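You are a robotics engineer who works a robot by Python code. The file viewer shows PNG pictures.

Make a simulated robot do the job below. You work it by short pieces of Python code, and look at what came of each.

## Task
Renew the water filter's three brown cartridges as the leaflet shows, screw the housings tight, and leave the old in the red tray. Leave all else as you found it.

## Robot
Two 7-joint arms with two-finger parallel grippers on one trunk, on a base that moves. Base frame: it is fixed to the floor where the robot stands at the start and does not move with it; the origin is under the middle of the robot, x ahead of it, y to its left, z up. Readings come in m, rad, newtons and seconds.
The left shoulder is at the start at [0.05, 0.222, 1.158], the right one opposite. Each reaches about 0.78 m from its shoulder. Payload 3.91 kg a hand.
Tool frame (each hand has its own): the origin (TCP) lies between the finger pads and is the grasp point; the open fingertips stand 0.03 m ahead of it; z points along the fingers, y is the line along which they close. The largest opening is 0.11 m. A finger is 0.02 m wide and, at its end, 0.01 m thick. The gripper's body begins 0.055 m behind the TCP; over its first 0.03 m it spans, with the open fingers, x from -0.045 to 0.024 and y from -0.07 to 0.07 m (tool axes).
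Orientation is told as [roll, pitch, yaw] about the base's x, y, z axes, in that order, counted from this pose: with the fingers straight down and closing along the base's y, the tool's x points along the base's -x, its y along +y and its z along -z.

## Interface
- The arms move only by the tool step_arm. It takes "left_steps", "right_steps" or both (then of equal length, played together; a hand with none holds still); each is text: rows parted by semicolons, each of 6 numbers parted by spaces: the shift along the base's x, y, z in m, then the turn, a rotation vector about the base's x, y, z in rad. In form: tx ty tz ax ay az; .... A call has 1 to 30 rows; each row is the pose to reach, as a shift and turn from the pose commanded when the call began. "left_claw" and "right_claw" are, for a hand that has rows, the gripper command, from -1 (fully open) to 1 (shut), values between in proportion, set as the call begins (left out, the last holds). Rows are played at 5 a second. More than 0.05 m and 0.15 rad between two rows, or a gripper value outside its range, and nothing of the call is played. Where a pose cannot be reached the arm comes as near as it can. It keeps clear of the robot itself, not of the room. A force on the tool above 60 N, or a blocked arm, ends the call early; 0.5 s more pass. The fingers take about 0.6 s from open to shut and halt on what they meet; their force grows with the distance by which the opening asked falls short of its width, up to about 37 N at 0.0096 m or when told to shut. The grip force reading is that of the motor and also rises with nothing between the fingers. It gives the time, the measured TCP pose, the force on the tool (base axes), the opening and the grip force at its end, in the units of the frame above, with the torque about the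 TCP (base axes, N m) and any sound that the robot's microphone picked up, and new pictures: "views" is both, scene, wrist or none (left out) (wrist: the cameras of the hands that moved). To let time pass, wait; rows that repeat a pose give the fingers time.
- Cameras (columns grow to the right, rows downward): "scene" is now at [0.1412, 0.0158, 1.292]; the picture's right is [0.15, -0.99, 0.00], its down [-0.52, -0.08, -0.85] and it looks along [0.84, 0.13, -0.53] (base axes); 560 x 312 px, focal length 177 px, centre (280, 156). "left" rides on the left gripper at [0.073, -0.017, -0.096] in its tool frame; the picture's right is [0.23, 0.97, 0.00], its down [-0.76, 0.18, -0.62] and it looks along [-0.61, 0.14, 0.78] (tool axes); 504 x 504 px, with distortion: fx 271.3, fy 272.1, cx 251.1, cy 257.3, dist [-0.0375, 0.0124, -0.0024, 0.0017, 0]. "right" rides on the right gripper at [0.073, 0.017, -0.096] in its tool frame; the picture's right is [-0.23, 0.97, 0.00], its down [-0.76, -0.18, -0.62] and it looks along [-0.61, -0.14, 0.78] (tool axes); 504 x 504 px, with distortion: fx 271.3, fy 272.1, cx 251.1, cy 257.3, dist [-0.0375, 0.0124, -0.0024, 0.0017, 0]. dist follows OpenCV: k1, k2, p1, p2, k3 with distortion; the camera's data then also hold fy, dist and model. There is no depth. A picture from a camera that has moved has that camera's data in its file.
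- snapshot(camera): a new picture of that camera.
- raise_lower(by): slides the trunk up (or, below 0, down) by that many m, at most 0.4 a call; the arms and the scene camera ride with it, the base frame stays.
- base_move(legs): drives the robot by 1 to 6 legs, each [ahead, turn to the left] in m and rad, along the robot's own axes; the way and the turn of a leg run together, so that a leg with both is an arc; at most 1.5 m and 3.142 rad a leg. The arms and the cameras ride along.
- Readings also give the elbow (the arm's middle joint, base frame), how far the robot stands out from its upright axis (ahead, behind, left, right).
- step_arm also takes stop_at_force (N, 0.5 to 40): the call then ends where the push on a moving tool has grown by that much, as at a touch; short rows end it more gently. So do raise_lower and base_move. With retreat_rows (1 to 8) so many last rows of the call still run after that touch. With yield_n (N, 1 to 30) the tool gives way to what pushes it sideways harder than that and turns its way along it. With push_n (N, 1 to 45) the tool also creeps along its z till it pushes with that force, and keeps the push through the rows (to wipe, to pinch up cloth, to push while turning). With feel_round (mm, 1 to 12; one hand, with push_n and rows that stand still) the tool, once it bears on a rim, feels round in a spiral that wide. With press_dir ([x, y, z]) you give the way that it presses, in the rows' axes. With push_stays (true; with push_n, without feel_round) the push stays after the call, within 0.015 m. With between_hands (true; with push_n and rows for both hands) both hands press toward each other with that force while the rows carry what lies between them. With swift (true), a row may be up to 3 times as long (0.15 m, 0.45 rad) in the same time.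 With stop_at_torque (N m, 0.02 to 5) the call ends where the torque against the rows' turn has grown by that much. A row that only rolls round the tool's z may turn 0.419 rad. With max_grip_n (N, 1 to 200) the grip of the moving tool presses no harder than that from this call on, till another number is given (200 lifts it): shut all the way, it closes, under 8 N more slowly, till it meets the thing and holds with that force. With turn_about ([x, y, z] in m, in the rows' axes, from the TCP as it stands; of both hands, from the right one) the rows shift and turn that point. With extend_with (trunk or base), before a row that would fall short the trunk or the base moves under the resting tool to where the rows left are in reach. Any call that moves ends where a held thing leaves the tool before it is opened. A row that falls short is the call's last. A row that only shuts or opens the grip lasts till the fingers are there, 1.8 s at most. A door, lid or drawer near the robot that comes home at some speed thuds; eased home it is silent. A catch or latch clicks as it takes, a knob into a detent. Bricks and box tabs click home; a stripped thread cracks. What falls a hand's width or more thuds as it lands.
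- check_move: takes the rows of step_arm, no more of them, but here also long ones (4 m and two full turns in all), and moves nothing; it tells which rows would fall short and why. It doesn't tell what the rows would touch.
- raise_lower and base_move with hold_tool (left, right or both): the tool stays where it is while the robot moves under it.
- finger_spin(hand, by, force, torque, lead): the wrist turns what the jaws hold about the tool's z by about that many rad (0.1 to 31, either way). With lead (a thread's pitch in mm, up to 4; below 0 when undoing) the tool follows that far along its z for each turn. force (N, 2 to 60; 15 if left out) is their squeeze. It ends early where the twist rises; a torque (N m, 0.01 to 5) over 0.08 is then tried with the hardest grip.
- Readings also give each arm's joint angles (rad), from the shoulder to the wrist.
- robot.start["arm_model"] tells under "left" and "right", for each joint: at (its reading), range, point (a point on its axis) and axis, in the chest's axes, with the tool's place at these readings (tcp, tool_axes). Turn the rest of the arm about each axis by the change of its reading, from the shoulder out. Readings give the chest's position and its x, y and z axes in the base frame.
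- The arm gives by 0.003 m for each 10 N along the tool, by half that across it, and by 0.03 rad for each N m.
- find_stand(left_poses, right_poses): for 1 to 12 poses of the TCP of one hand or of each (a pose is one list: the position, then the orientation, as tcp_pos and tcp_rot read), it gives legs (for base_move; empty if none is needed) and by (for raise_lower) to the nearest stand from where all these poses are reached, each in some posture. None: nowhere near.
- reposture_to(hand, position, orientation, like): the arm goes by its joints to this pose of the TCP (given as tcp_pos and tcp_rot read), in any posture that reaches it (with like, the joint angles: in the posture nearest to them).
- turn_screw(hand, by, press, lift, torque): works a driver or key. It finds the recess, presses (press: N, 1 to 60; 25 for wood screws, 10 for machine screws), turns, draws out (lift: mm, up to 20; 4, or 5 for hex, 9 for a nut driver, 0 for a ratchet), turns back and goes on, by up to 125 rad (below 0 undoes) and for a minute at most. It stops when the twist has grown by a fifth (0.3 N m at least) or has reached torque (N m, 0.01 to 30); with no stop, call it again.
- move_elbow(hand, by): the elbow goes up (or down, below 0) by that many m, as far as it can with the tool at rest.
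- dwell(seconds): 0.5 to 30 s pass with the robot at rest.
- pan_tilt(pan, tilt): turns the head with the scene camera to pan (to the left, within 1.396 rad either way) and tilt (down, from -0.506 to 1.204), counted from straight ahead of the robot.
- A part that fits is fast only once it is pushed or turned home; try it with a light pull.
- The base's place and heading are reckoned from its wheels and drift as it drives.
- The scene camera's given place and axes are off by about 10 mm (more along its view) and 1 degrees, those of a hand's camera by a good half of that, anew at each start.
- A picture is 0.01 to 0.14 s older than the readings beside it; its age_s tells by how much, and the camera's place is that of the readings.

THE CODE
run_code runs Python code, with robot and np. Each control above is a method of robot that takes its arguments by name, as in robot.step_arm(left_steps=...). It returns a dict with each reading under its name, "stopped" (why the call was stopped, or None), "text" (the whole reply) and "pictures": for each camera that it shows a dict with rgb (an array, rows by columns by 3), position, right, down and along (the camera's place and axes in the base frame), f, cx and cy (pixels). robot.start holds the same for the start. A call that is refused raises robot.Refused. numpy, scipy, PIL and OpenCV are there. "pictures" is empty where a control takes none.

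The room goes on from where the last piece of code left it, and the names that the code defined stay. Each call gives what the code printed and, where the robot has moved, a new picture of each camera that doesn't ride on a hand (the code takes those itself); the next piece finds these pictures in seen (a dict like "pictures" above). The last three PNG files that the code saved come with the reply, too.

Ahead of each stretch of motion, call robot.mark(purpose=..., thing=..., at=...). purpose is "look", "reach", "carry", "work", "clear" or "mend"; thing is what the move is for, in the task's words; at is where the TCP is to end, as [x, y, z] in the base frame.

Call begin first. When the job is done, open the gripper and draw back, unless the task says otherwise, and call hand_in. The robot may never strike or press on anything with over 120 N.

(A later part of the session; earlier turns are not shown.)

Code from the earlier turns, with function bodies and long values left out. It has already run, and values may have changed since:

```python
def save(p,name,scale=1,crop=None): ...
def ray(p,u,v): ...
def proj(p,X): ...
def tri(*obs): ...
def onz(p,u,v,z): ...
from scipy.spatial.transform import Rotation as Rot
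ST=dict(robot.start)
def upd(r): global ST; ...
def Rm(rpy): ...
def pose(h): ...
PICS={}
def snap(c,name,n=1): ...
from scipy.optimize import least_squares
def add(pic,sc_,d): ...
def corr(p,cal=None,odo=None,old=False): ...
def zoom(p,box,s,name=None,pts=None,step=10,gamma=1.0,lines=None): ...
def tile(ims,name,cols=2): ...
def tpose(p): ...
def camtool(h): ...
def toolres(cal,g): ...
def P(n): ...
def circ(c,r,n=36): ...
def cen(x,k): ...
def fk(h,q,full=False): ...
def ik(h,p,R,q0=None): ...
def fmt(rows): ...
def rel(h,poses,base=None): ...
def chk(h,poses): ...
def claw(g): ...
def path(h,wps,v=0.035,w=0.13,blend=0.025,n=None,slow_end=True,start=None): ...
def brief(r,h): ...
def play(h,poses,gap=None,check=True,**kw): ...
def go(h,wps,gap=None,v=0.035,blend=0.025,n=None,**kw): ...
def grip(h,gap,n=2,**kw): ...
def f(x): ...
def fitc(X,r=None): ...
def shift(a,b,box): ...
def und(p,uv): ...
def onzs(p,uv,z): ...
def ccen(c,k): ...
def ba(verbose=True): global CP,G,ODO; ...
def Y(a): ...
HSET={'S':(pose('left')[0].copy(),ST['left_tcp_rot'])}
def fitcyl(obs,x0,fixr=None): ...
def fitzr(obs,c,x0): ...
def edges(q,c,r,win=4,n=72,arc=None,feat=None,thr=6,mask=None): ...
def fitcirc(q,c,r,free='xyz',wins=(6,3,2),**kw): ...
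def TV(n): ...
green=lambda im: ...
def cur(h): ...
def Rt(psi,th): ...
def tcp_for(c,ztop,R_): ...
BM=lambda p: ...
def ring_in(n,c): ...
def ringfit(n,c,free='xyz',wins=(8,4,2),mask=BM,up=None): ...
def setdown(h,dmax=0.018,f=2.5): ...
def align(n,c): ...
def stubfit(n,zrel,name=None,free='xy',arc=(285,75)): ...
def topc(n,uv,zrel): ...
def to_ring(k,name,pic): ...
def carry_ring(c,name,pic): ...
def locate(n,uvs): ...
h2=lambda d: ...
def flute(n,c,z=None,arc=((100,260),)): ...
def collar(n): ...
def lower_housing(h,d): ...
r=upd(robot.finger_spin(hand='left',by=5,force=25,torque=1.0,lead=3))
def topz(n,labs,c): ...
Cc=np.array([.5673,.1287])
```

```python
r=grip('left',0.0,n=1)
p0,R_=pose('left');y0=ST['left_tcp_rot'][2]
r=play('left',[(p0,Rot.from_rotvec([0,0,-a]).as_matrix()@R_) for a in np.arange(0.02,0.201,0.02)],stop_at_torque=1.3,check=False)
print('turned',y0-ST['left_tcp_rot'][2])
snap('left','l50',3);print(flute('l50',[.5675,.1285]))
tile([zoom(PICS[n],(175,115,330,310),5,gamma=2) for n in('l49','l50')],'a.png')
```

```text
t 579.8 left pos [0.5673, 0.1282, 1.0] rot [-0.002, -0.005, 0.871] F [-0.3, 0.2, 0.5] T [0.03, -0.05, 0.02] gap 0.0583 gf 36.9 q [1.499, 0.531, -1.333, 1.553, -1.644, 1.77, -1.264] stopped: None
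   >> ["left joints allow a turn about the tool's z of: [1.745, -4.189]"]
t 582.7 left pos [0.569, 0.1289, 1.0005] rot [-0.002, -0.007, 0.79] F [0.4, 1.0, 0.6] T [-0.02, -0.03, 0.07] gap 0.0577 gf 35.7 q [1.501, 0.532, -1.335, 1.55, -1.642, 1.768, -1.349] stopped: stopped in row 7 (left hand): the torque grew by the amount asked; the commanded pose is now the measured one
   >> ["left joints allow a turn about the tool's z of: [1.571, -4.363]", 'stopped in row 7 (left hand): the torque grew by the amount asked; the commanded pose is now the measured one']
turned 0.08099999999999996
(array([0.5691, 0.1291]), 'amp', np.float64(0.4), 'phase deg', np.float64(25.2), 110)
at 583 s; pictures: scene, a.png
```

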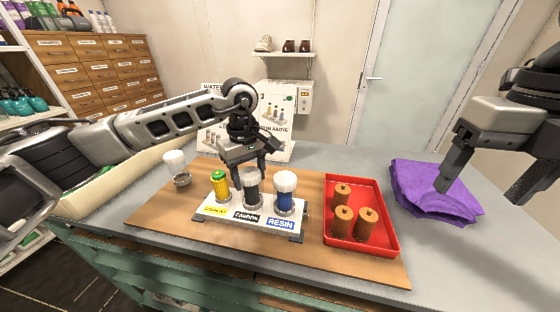

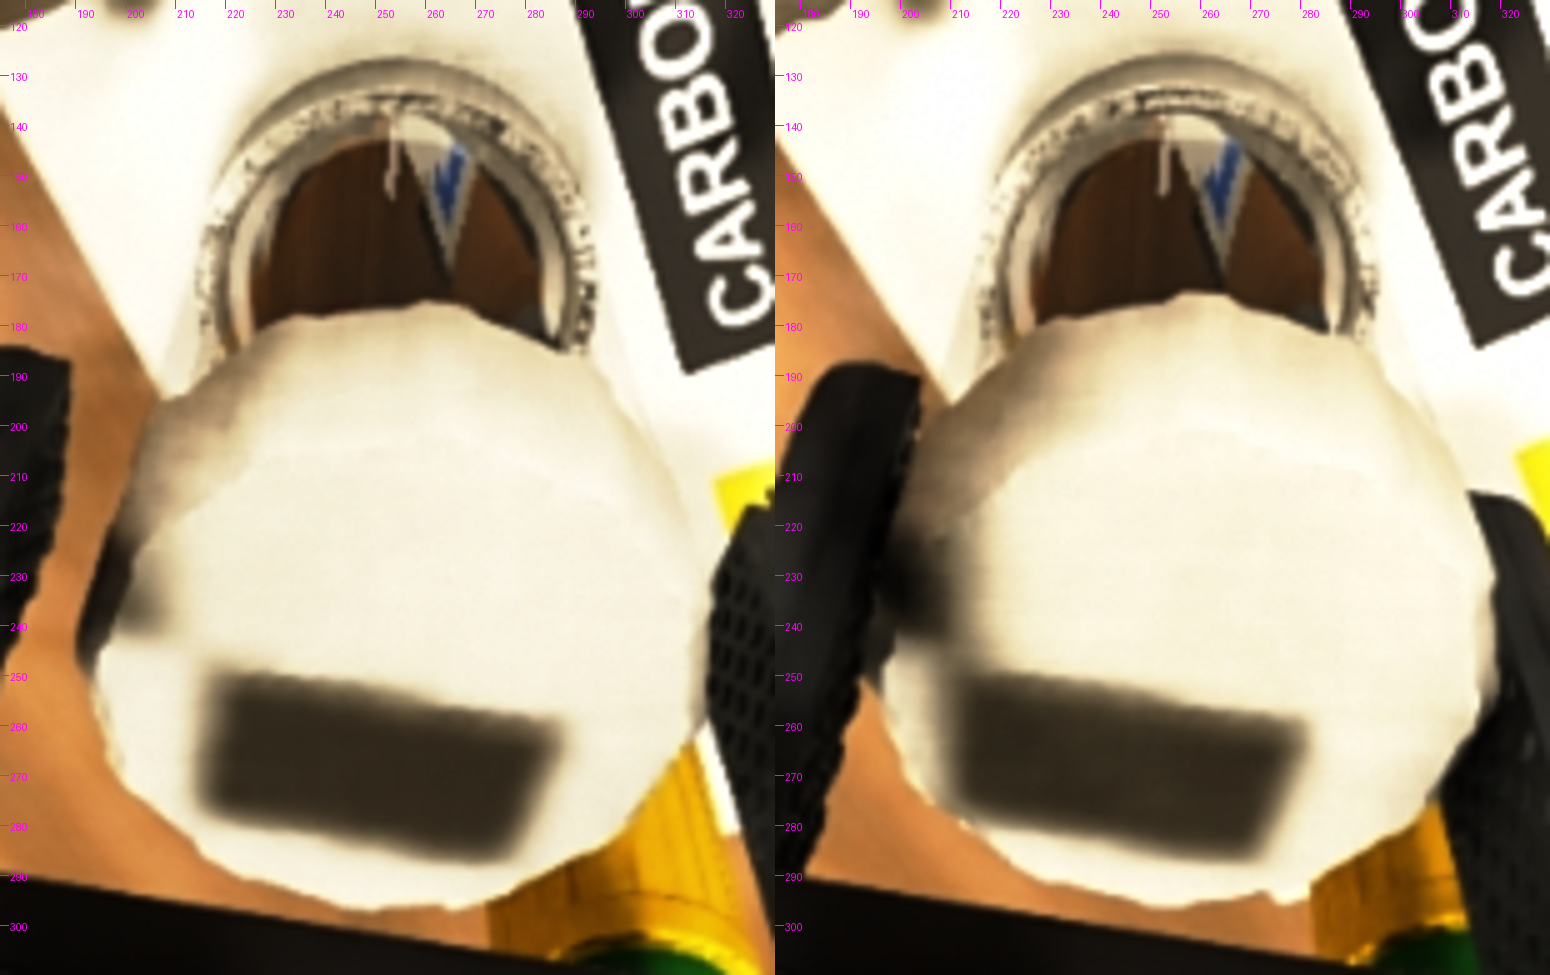

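```python
p0,R_=pose('left');y0=ST['left_tcp_rot'][2]
robot.mark(purpose='clear',thing='carbon housing',at=(p0+[0,0,0.06]).tolist())
r=play('left',[(p0,R_)],gap=0.078,check=False)
c=HSET['S'][0]+[0,0,-0.0005];ys=HSET['S'][1][2]%(2*np.pi)
robot.mark(purpose='reach',thing='sediment housing',at=c.tolist())
p0,R_=pose('left')
r=go('left',[(p0+[0,0,0.075],Y(y0)),(np.r_[c[:2],1.055],Y(ys)),(c,Y(ys))],v=0.033,blend=0.022)
snap('left','l51',3)
tile([zoom(PICS[n],(180,120,330,310),5,step=10,gamma=1.5) for n in('l6','l51')],'a.png')
snap('scene','s15',3);zoom(PICS['s15'],(190,130,340,250),7,'s.png',step=0)
```

```text
t 583.2 left pos [0.5688, 0.1287, 1.0005] rot [-0.002, -0.007, 0.79] F [-0.5, -0.4, -0.7] T [-0.01, 0.01, -0.01] gap 0.0778 gf 0.2 q [1.501, 0.532, -1.335, 1.55, -1.642, 1.768, -1.349] stopped: None
   >> ["left joints allow a turn about the tool's z of: [1.571, -4.363]"]
t 588.9 left pos [0.6538, 0.4072, 0.9706] rot [-0.004, 0.001, -3.124] F [0.9, -0.1, -0.1] T [0.05, 0.03, -0.01] gap 0.0778 gf 0.0 q [1.583, 0.744, -1.552, 0.822, -1.587, 1.597, 0.094] stopped: None
   >> ["left joints allow a turn about the tool's z of: [2.967, -2.793]"]
at 589 s; pictures: scene, a.png, s.png
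```

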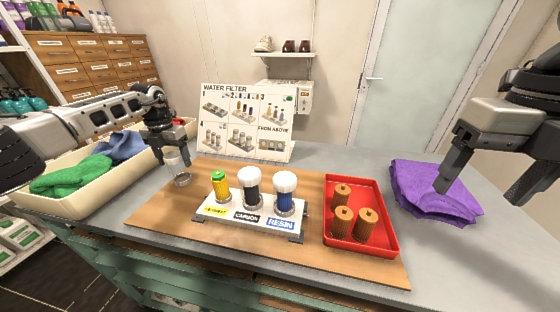

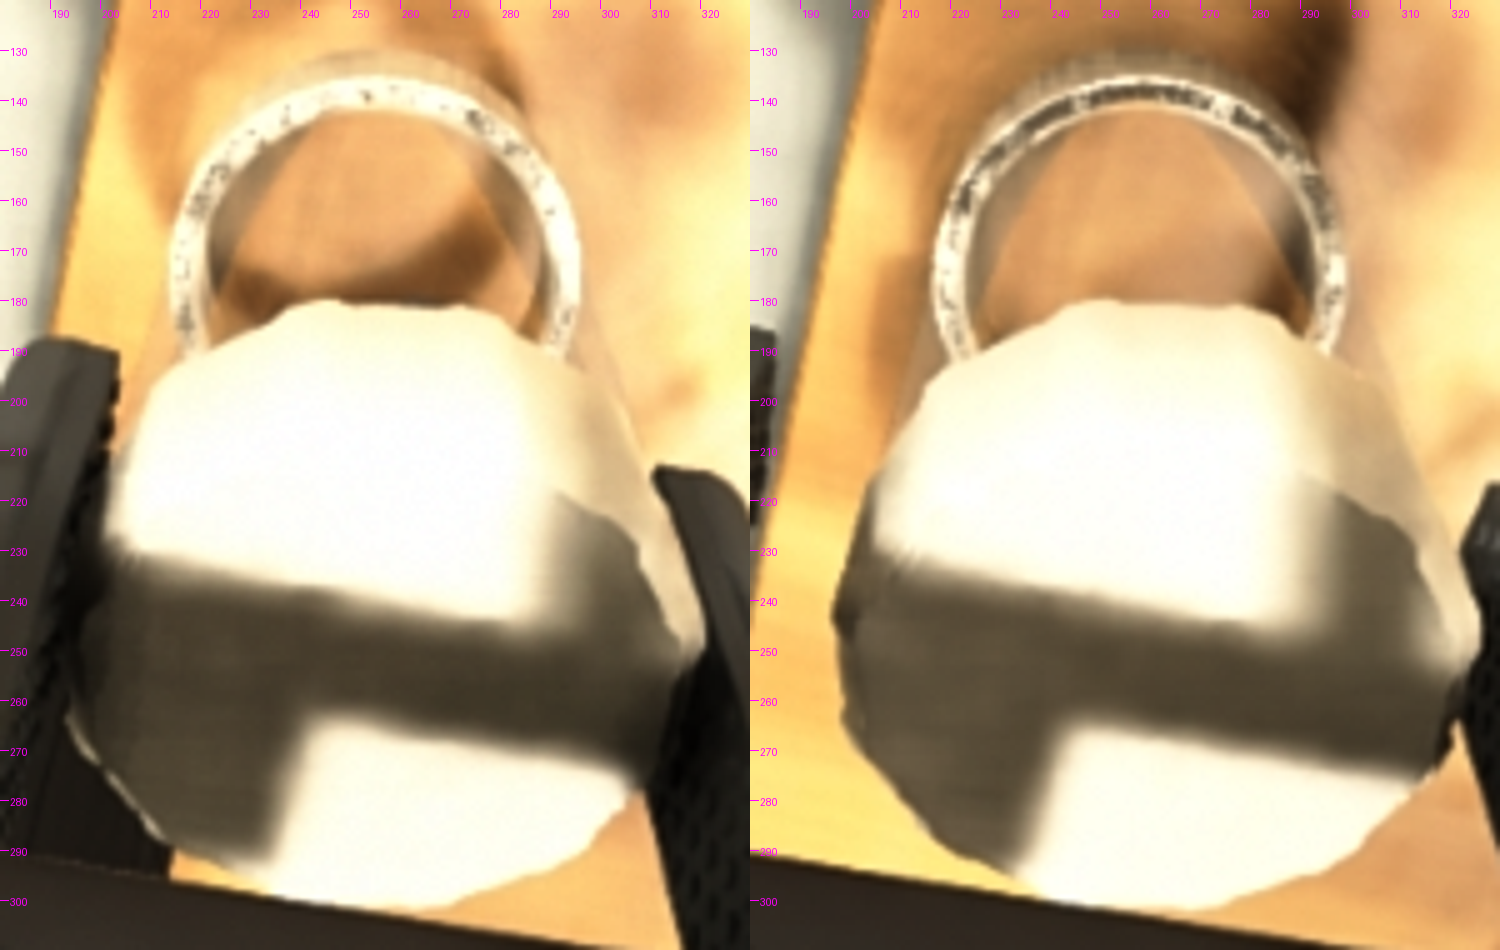

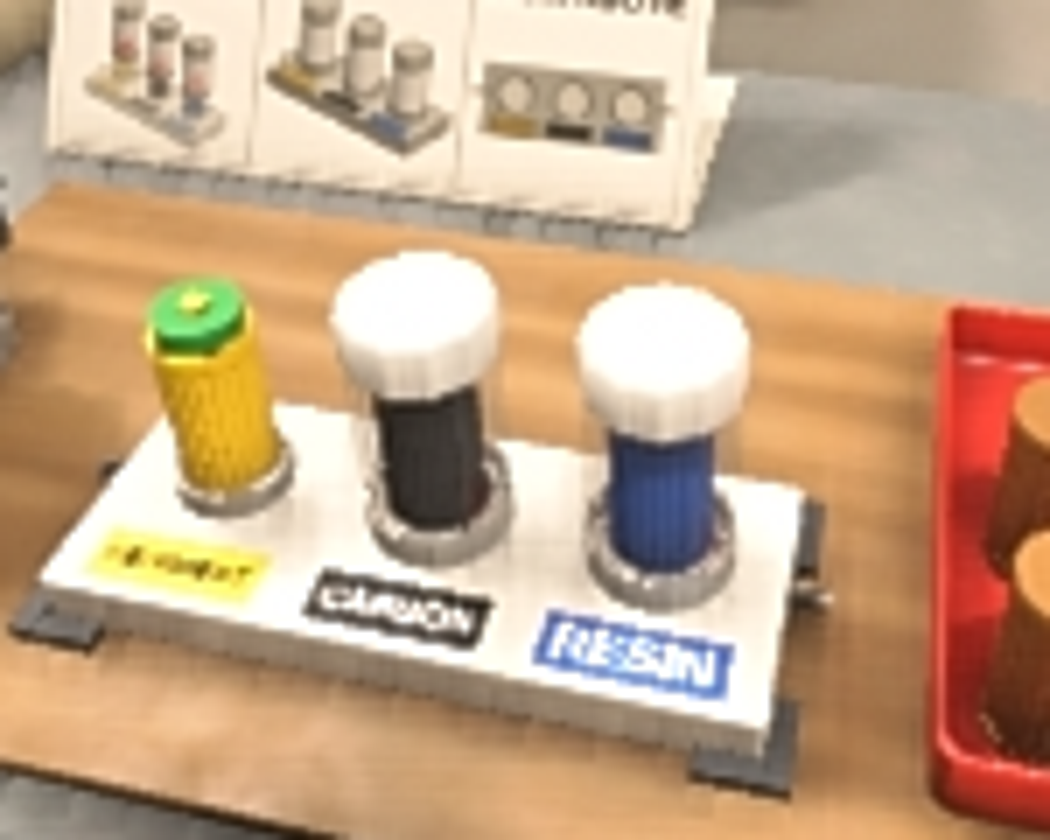

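```python
p0,R_=pose('left')
r=play('left',[(p0+[0,-0.002,0],R_)]*5,gap=0.0,check=False)
tg=np.array([0.5745,0.2180,1.007]);YC=5.047
robot.mark(purpose='carry',thing='sediment housing',at=tg.tolist())
p0,R_=pose('left')
r=go('left',[(p0+[0,0,0.05],R_),(p0+[-0.01,-0.025,0.14],Y(np.pi+0.45)),(np.r_[tg[:2],1.122],Y(YC)),(np.r_[tg[:2],1.103],Y(YC))],v=0.033,blend=0.02)
snap('left','l52',3)
tile([zoom(PICS[n],(130,40,380,310),3.3,gamma=2) for n in('l5','l52')],'a.png')
for n in('l4','l5','l52'): print(n,collar(n)[:2])
```

```text
t 589.9 left pos [0.6541, 0.4068, 0.9708] rot [0.002, 0.002, -3.122] F [-0.3, -0.4, 0.0] T [0.06, 0.04, -0.02] gap 0.0582 gf 36.8 q [1.583, 0.745, -1.548, 0.826, -1.583, 1.597, 0.098] stopped: None
   >> ["left joints allow a turn about the tool's z of: [2.967, -2.793]"]
t 594.2 left pos [0.5755, 0.2168, 1.1022] rot [0.001, 0.0, -1.239] F [0.0, 0.3, -1.3] T [-0.02, -0.01, 0.03] gap 0.0582 gf 36.7 q [1.932, 0.698, -1.642, 1.454, -1.314, 1.763, 2.672] stopped: None
   >> ["left joints allow a turn about the tool's z of: [5.585, -0.349]"]
l4 (array([ 0.    , -0.0002]), 0.19)
l5 (array([ 0.0001, -0.0001]), 0.26)
l52 (array([0.0007, 0.0003]), 0.2)
at 594 s; pictures: scene, a.png
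```

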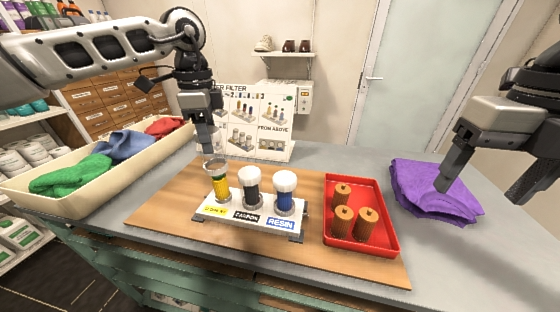

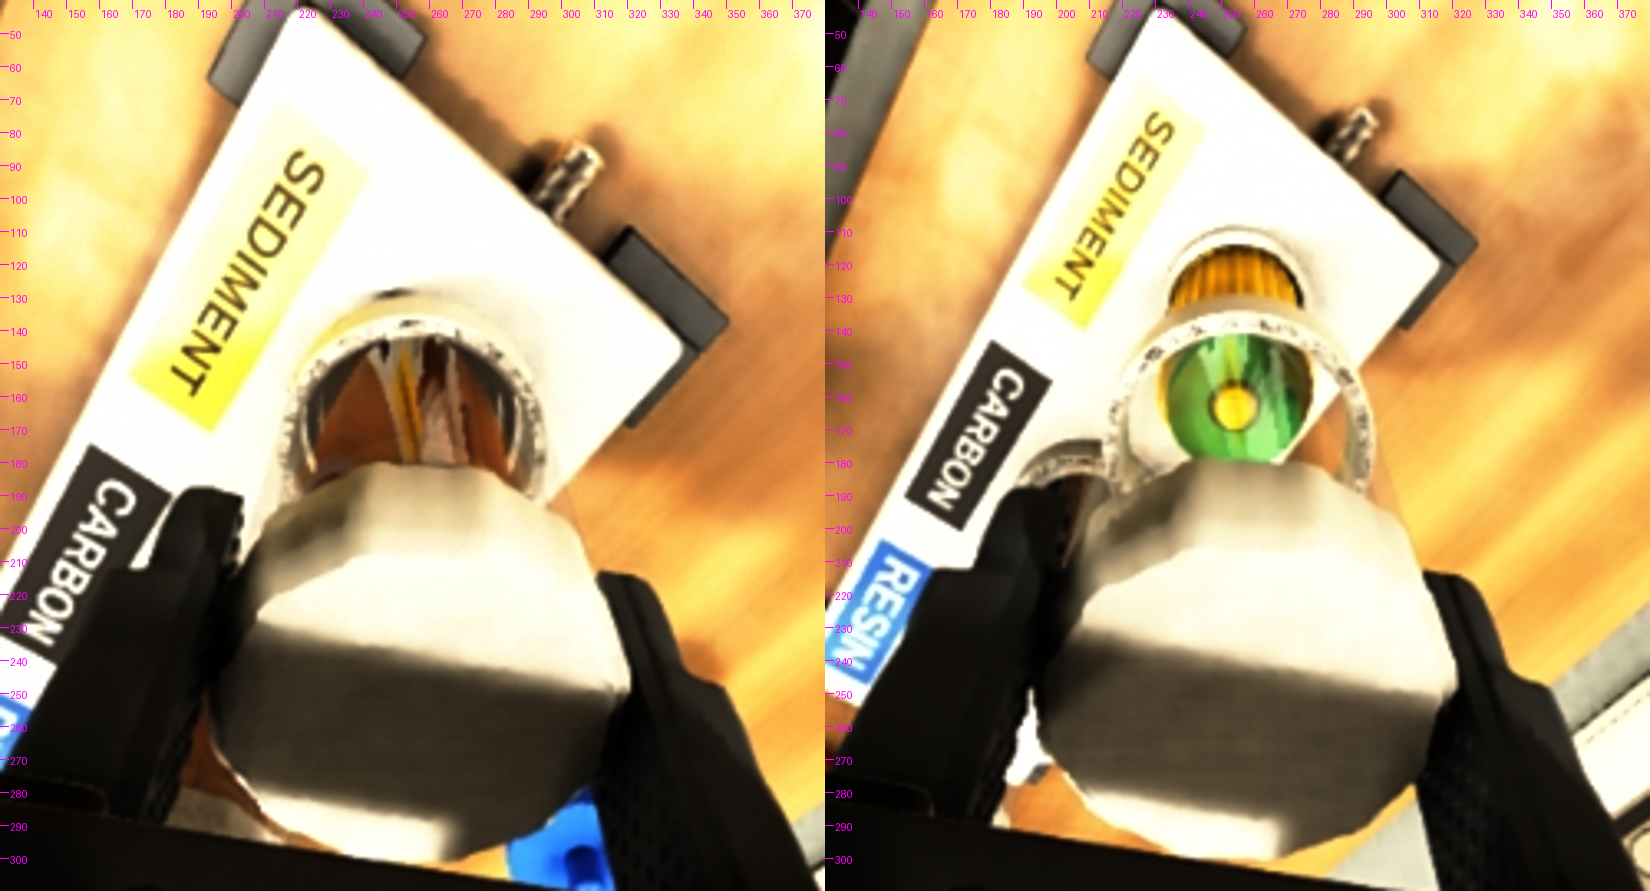

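```python
k3=lambda d,x0:{k:(130+(u-x0)/3.3,40+v/3.3) for k,(u,v) in d.items()}
a=locate('l5',k3(dict(SNL=(281,99),SFL=(372,173),SFR=(211,433),SNR=(129,378),CNL=(91,443),CFL=(172,494)),0))
b=locate('l52',k3(dict(SNL=(1144,78),SFL=(1208,128),SFR=(1086,330),SNR=(1023,287),CNL=(992,339),CFL=(1053,381),CFR=(960,532),CNR=(903,497),RNL=(883,538)),825))
print(a,b,tpose(PICS['l5'])[0],tpose(PICS['l52'])[0])
d=(a[0][:2]+collar('l5')[0])-(b[0][:2]+collar('l52')[0]);print(d)
assert np.abs(d).max()<0.004
r=lower_housing('left',d)
snap('left','l53',3)
tile([zoom(PICS[n],(160,70,320,210),5,gamma=1.5) for n in('l5','l53')],'a.png')
```

```text
(array([0.5747, 0.2181, 1.0119]), np.float64(1.06)) (array([0.5742, 0.2174, 1.1018]), np.float64(1.54)) [0.5757 0.2173 1.0125] [0.5755 0.2168 1.1022]
[-0.0001  0.0003]
t 595.5 left pos [0.5758, 0.2179, 1.0239] rot [0.001, 0.0, -1.239] F [0.2, -0.6, -0.9] T [-0.02, -0.01, 0.0] gap 0.0582 gf 36.6 q [1.799, 0.744, -1.688, 1.546, -1.405, 1.614, 2.697] stopped: None
   >> ["left joints allow a turn about the tool's z of: [5.585, -0.349]"]
t 597.5 left pos [0.5747, 0.2168, 1.007] rot [-0.004, 0.001, -1.241] F [-0.3, -0.6, 0.3] T [-0.03, 0.01, -0.01] gap 0.0582 gf 37.2 q [1.766, 0.747, -1.698, 1.553, -1.424, 1.583, 2.698] stopped: stopped in row 8 (left hand): the force on the tool changed by as much as was asked; the commanded pose now lies on the row's line, as far along as the tool got
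   >> ["left joints allow a turn about the tool's z of: [5.585, -0.349]", "stopped in row 8 (left hand): the force on the tool changed by as much as was asked; the commanded pose now lies on the row's line, as far along as the tool got"]
at 598 s; pictures: scene, a.png
```

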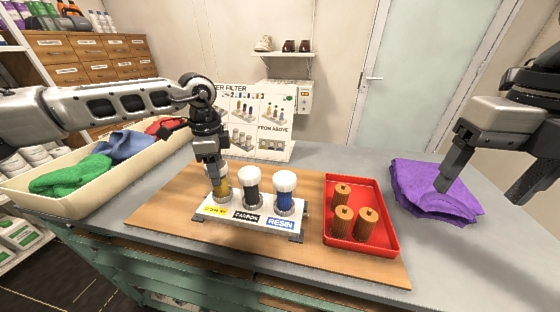

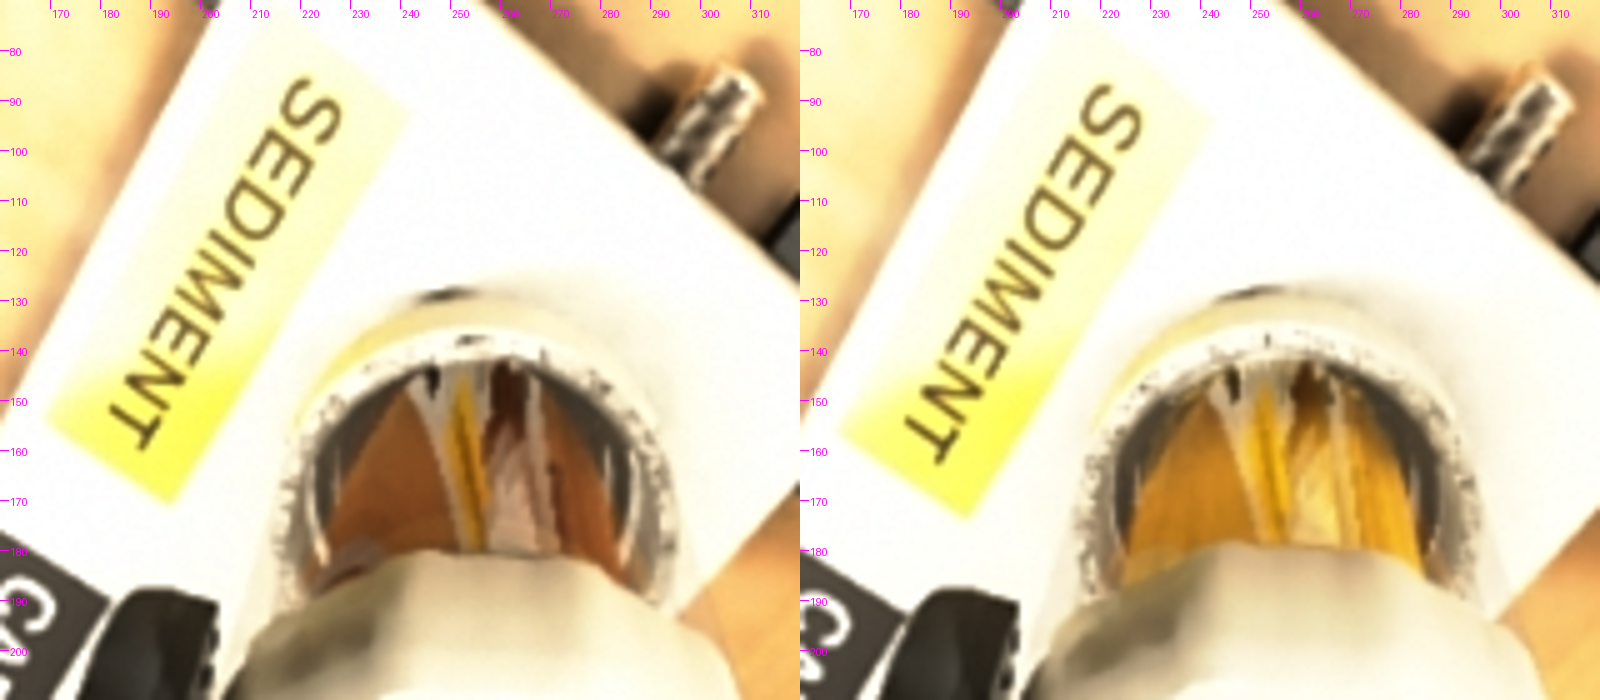

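```python
robot.mark(purpose='work',thing='sediment housing',at=[0.5745,0.2178,0.997])
r=upd(robot.finger_spin(hand='left',by=22,force=25,torque=0.7,lead=3));brief(r,'left')
snap('left','l54',3);save(PICS['l54'],'l.png',2)
print(flute('l3',[.5745,.2178]),flute('l54',[.5745,.2178]))
```

```text
t 663.2 left pos [0.5759, 0.2188, 0.9982] rot [0.0, -0.003, 2.532] F [-0.1, 0.1, -0.8] T [0.0, 0.04, -0.02] gap 0.0734 gf 0.1 q [1.401, 0.719, -1.192, 1.56, -1.705, 1.836, 0.19] stopped: the twist at the wrist rose to the torque asked for
   >> ['fingers rolled: 18.745', 'strokes: 8', 'stopped: the twist at the wrist rose to the torque asked for']
(array([0.5751, 0.2193]), 'amp', np.float64(0.46), 'phase deg', np.float64(25.1), 106) (array([0.5746, 0.2194]), 'amp', np.float64(0.52), 'phase deg', np.float64(13.3), 96)
at 663 s; pictures: scene, l.png
```

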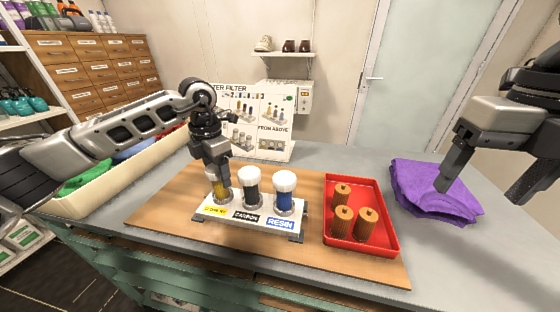

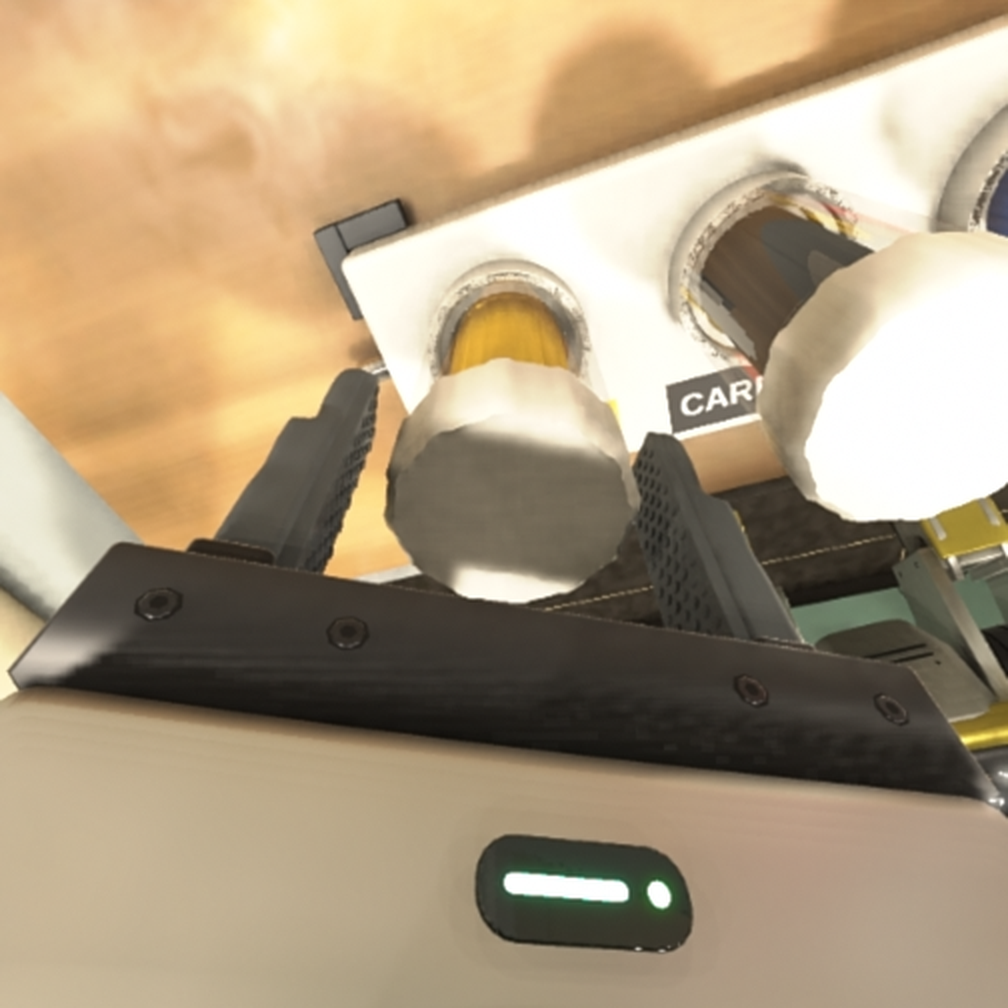

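```python
r=grip('left',0.0,n=1)
p0,R_=pose('left');y0=ST['left_tcp_rot'][2]
r=play('left',[(p0,Rot.from_rotvec([0,0,-a]).as_matrix()@R_) for a in np.arange(0.025,0.401,0.025)],stop_at_torque=1.2,check=False)
print('turned',y0-ST['left_tcp_rot'][2])
snap('left','l55',3);print(flute('l55',[.5745,.2178]))
tile([zoom(PICS[n],(175,115,330,310),5,gamma=1.5) for n in('l54','l55')],'a.png')
```

```text
t 663.9 left pos [0.5759, 0.2188, 0.9981] rot [0.0, -0.003, 2.532] F [0.2, 0.7, -0.4] T [0.0, 0.01, 0.02] gap 0.0583 gf 37.4 q [1.401, 0.719, -1.192, 1.56, -1.705, 1.836, 0.19] stopped: None
   >> ["left joints allow a turn about the tool's z of: [3.142, -2.793]"]
t 665.1 left pos [0.5762, 0.2186, 0.9981] rot [0.0, -0.005, 2.511] F [0.7, -0.3, 0.0] T [-0.01, -0.04, -0.15] gap 0.0581 gf 36.9 q [1.457, 0.731, -1.267, 1.559, -1.66, 1.799, 0.171] stopped: stopped in row 4 (left hand): the torque grew by the amount asked; the commanded pose is now the measured one
   >> ["left joints allow a turn about the tool's z of: [3.142, -2.793]", 'stopped in row 4 (left hand): the torque grew by the amount asked; the commanded pose is now the measured one']
turned 0.020999999999999908
(array([0.5745, 0.2191]), 'amp', np.float64(0.38), 'phase deg', np.float64(13.3), 92)
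at 665 s; pictures: scene, a.png
```

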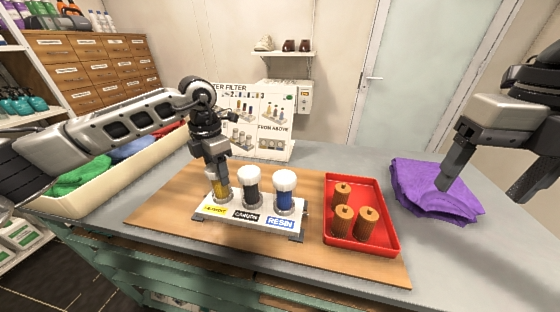

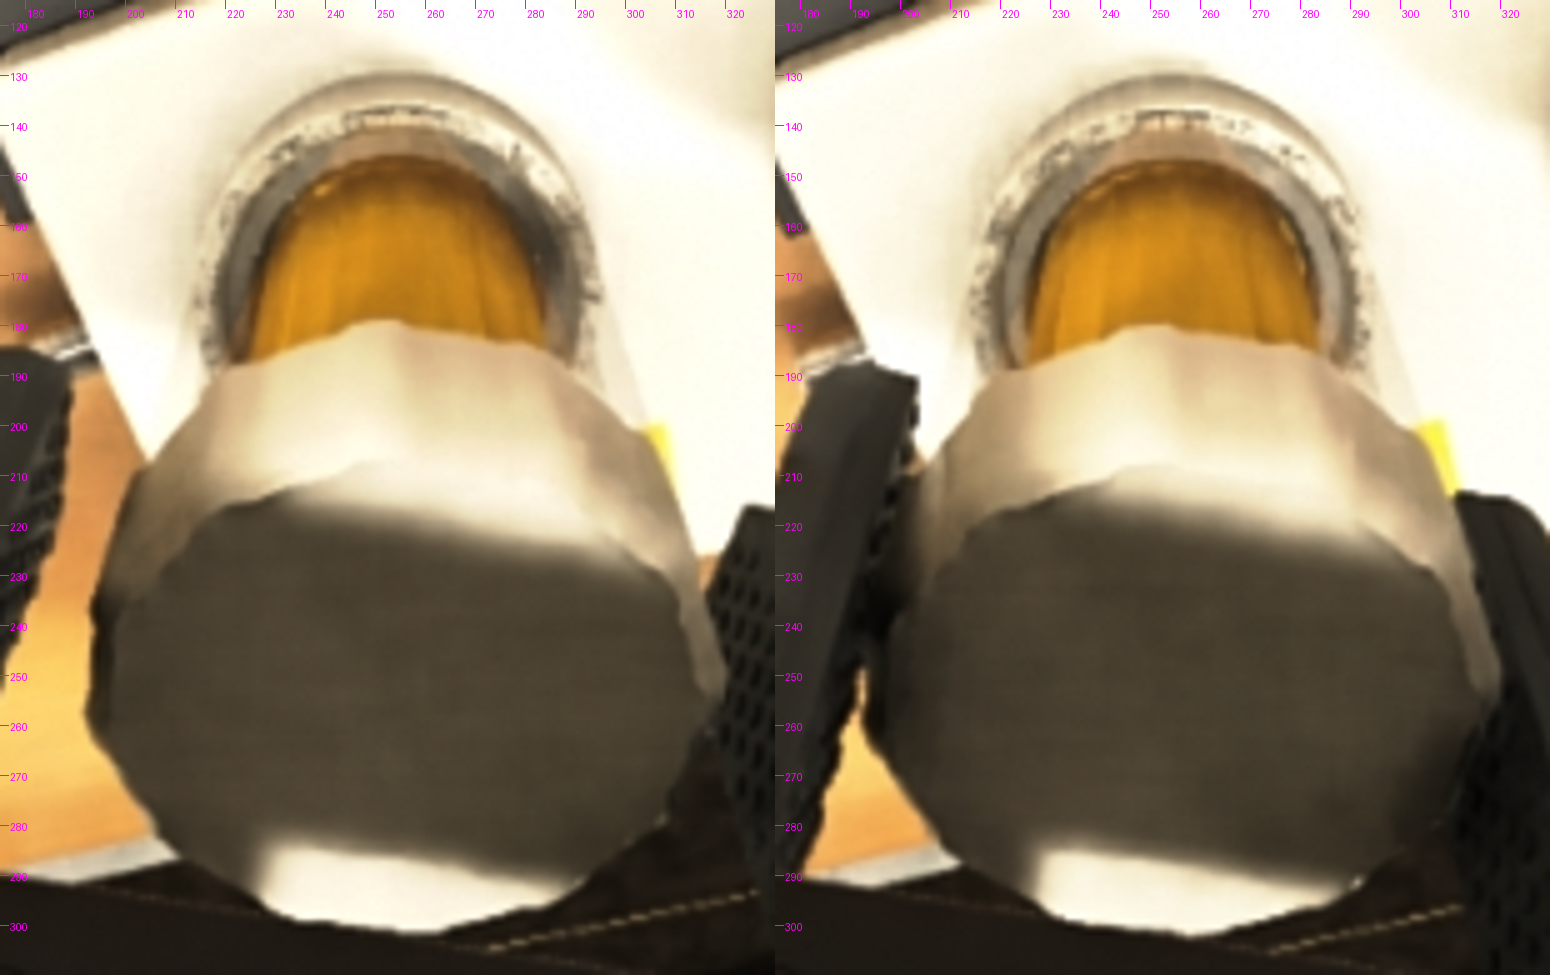

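```python
p0,R_=pose('left')
robot.mark(purpose='clear',thing='sediment housing',at=[0.48,0.33,1.13])
r=play('left',[(p0,R_)],gap=0.082,check=False)
r=go('left',[(p0+[0,0,0.085],R_),([0.48,0.33,1.13],Y(1.5))],v=0.033,blend=0.022)
snap('scene','sF',4);save(PICS['sF'],'s.png',3)
snap('left','lF',2);snap('right','rF',2)
tile([zoom(PICS[n],(190,140,410,270),6,step=0) for n in('s1','sF')],'a.png',cols=1)
for n,b in dict(carb=(230,210,264,228),resin=(264,216,300,236),trayNL=(318,232,332,252),trayNR=(385,245,402,265),boardc=(395,275,420,298),leaf=(255,125,290,160),cloth=(400,190,440,225),bin=(40,195,90,225)).items():
    try: print(n,shift(PICS['s7'],PICS['sF'],b))
    except Exception as ex: print(n,'no match')
tile([zoom(PICS[n],(0,0,504,330),2,step=0) for n in('lF','rF')],'b.png',cols=1)
```

```text
t 665.5 left pos [0.5761, 0.2187, 0.9982] rot [0.001, -0.005, 2.515] F [0.9, 0.0, -0.1] T [-0.01, 0.0, 0.01] gap 0.0821 gf 0.1 q [1.457, 0.731, -1.267, 1.559, -1.66, 1.799, 0.178] stopped: None
   >> ["left joints allow a turn about the tool's z of: [3.142, -2.793]"]
t 668.4 left pos [0.4792, 0.3318, 1.1306] rot [-0.002, 0.0, 1.502] F [-0.5, -0.1, -0.3] T [0.0, 0.03, -0.01] gap 0.0821 gf 0.0 q [1.977, 1.14, -1.496, 1.768, -1.299, 1.967, -0.951] stopped: None
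   >> ["left joints allow a turn about the tool's z of: [1.92, -4.014]"]
carb no match
resin (0.9, array([-0.31, -2.55]))
trayNL (0.795, array([ 0.68, -2.28]))
trayNR (0.955, array([ 1.45, -2.49]))
boardc (0.989, array([ 2.1 , -2.25]))
leaf (0.976, array([ 0.03, -2.22]))
cloth (0.85, array([ 1.34, -2.29]))
bin (0.868, array([-3.16, -3.04]))
at 668 s; pictures: scene, s.png, a.png, b.png
```

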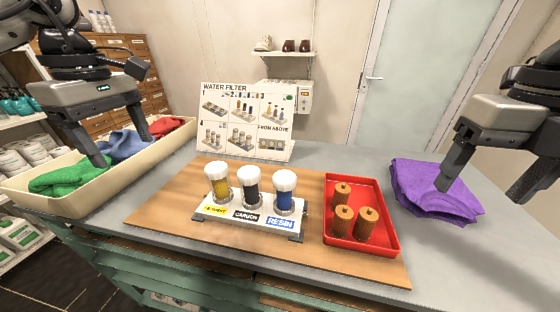

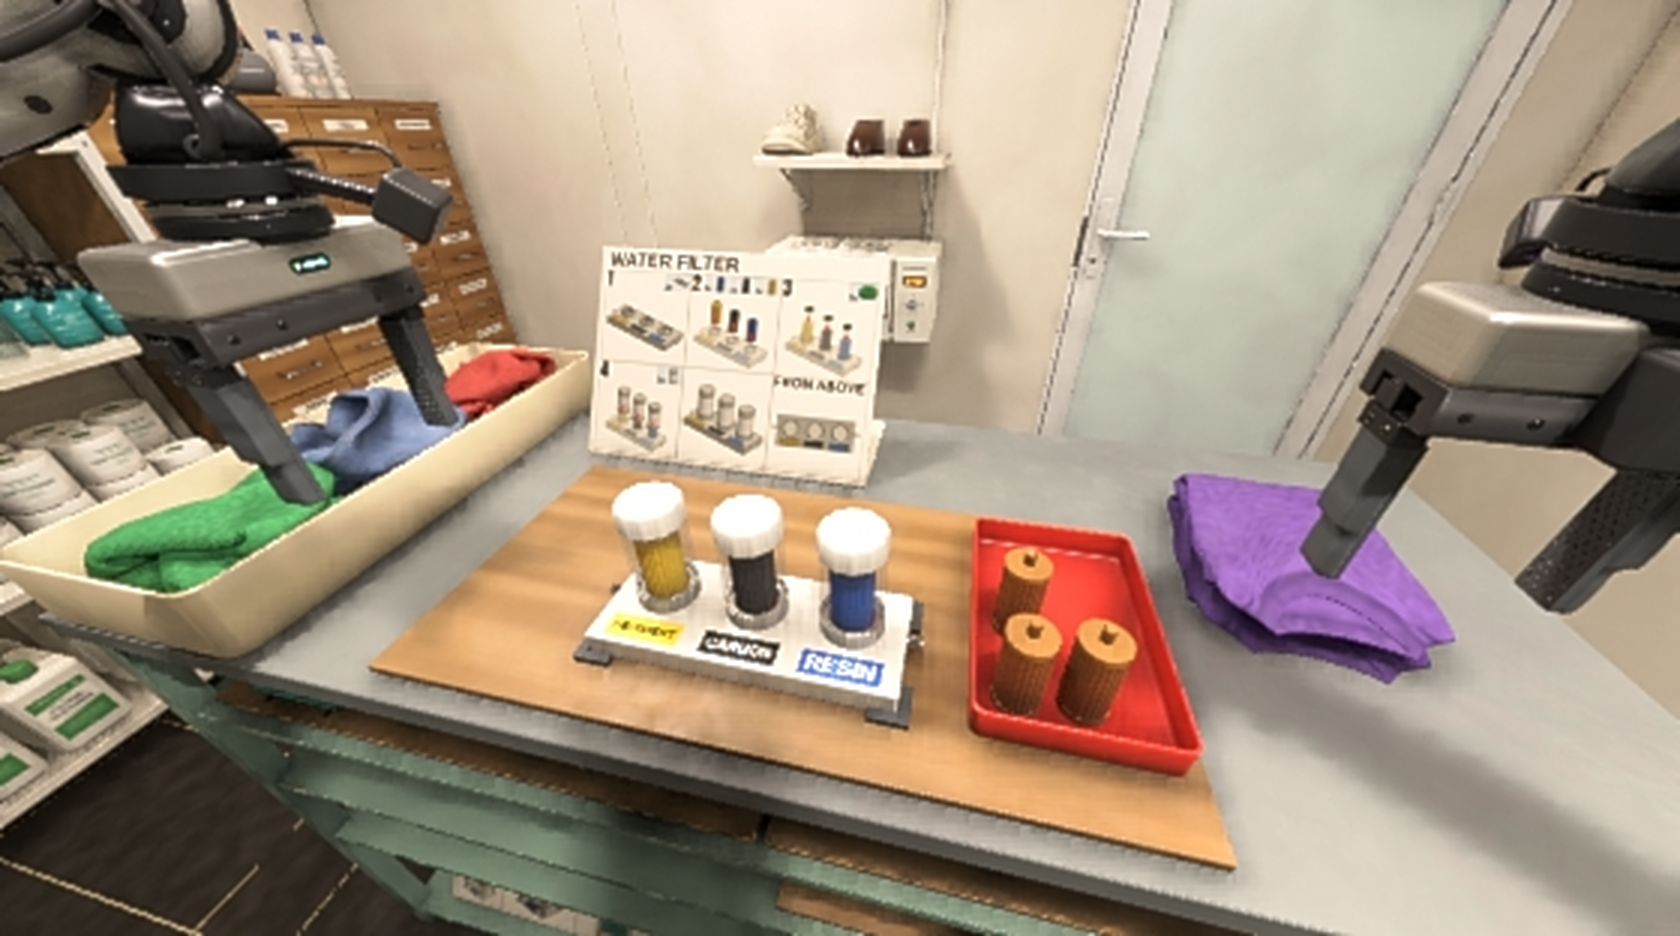

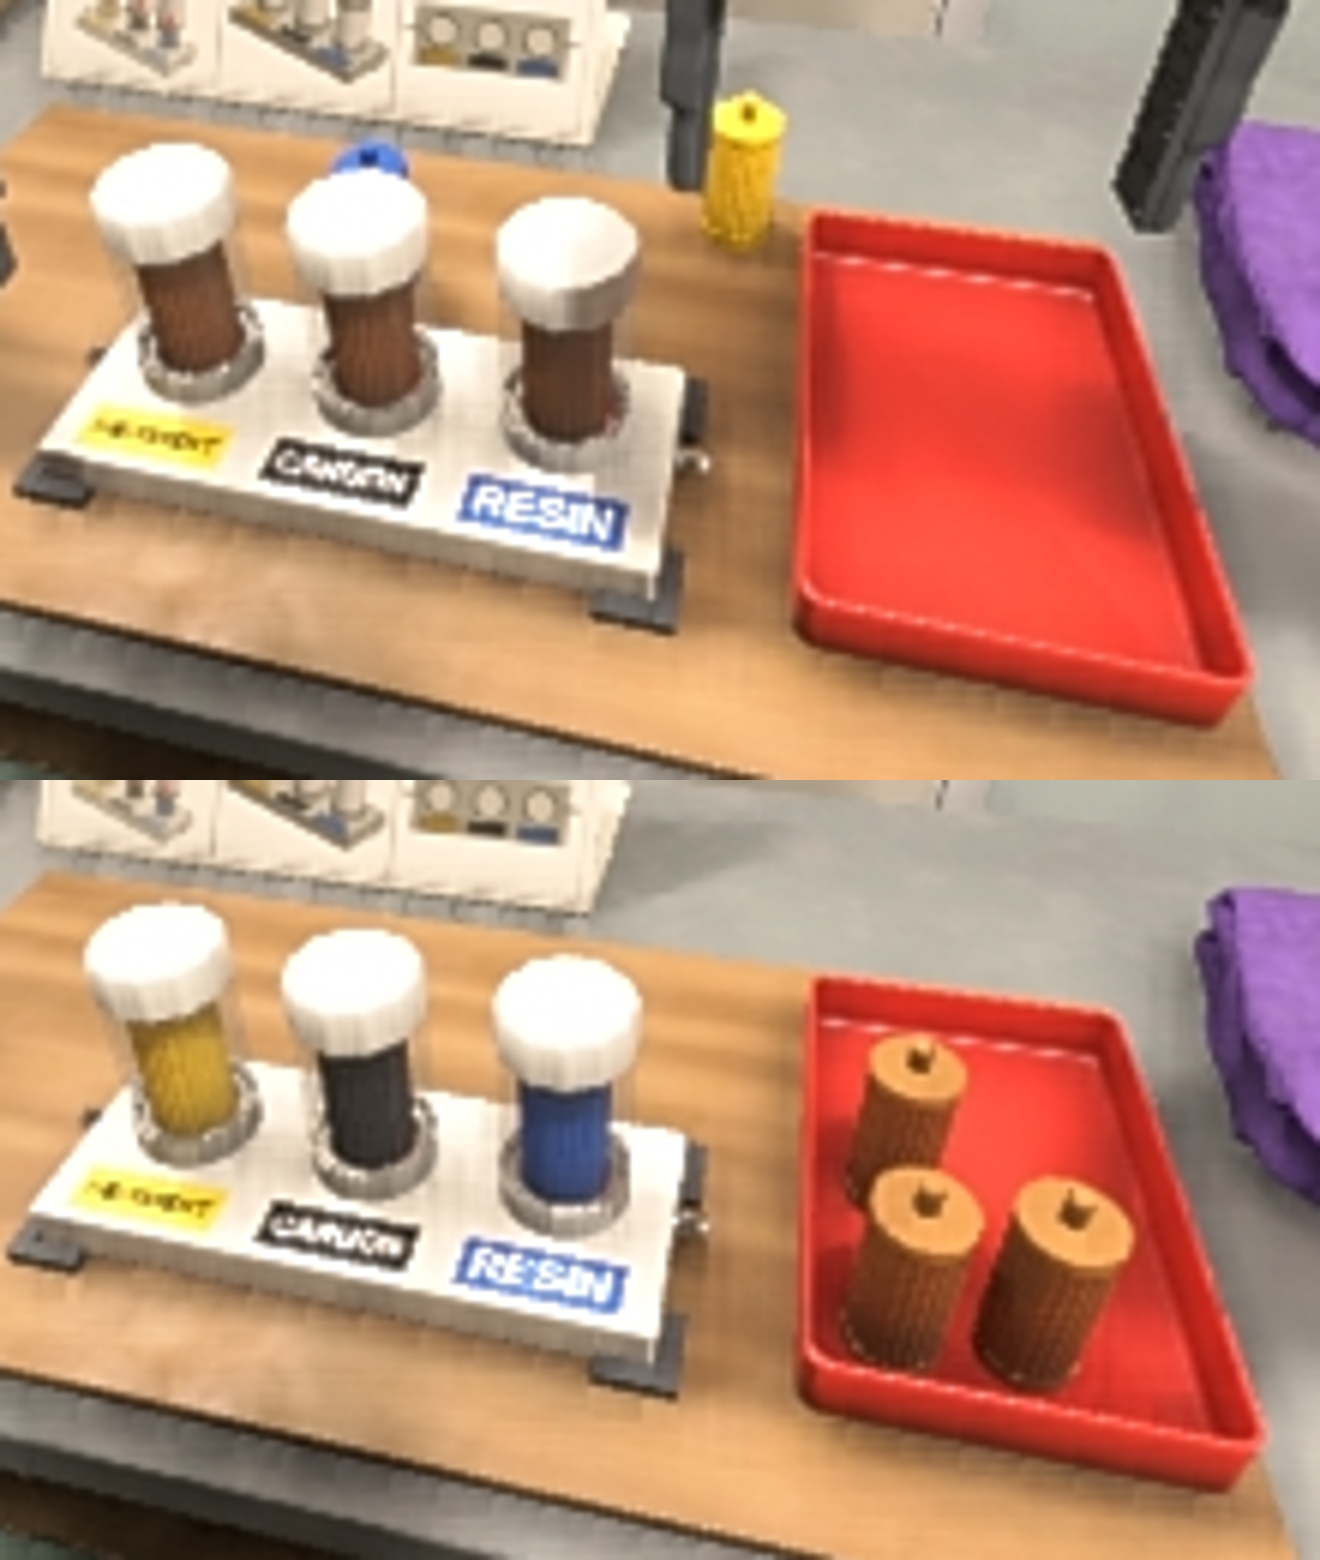

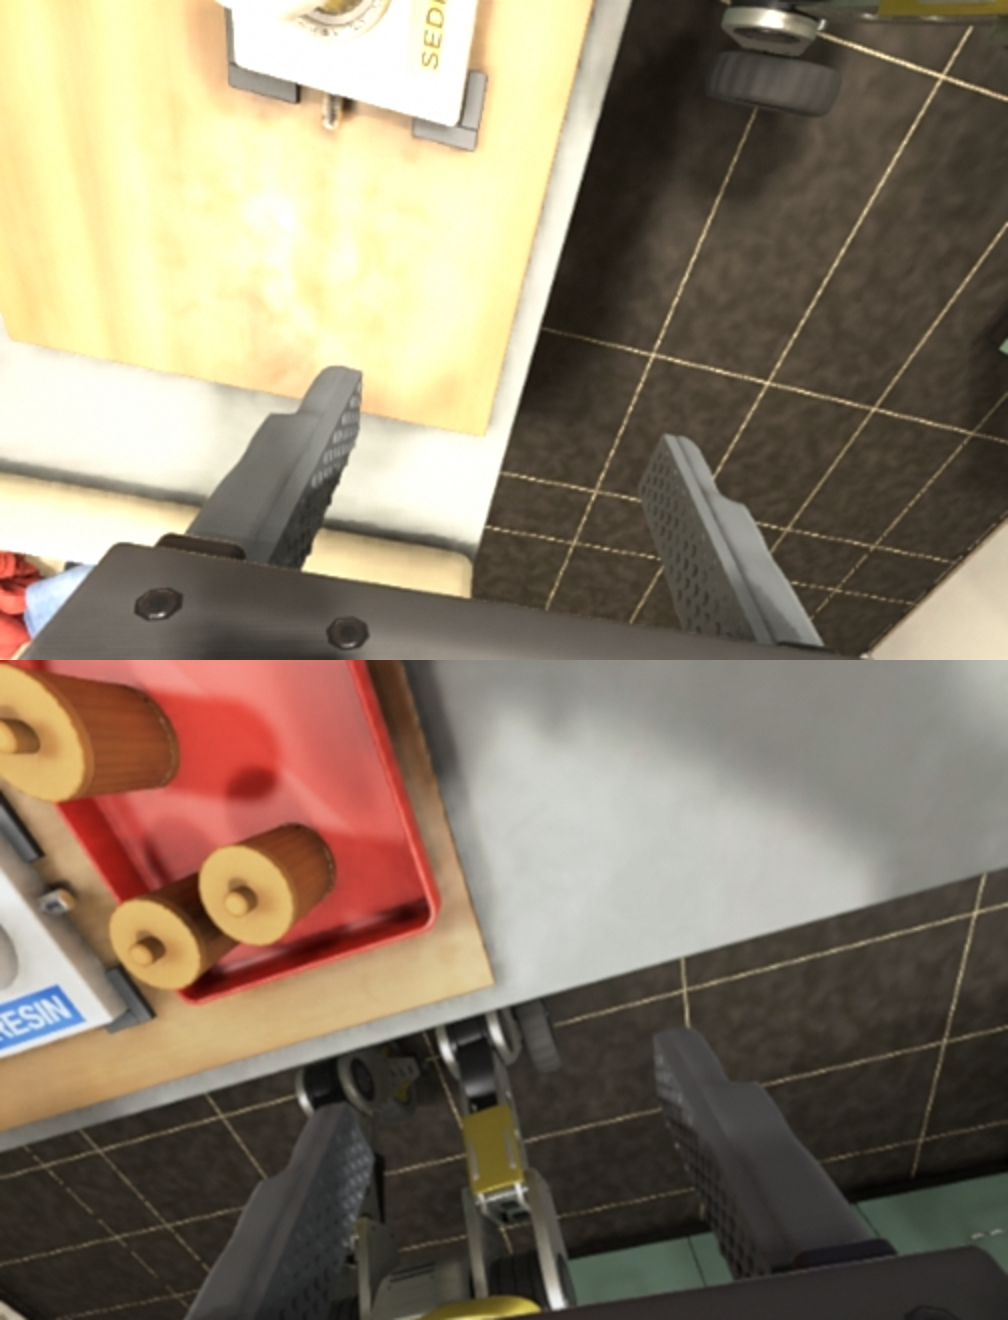

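Request:
hand_in()

```text
Handed in.
```

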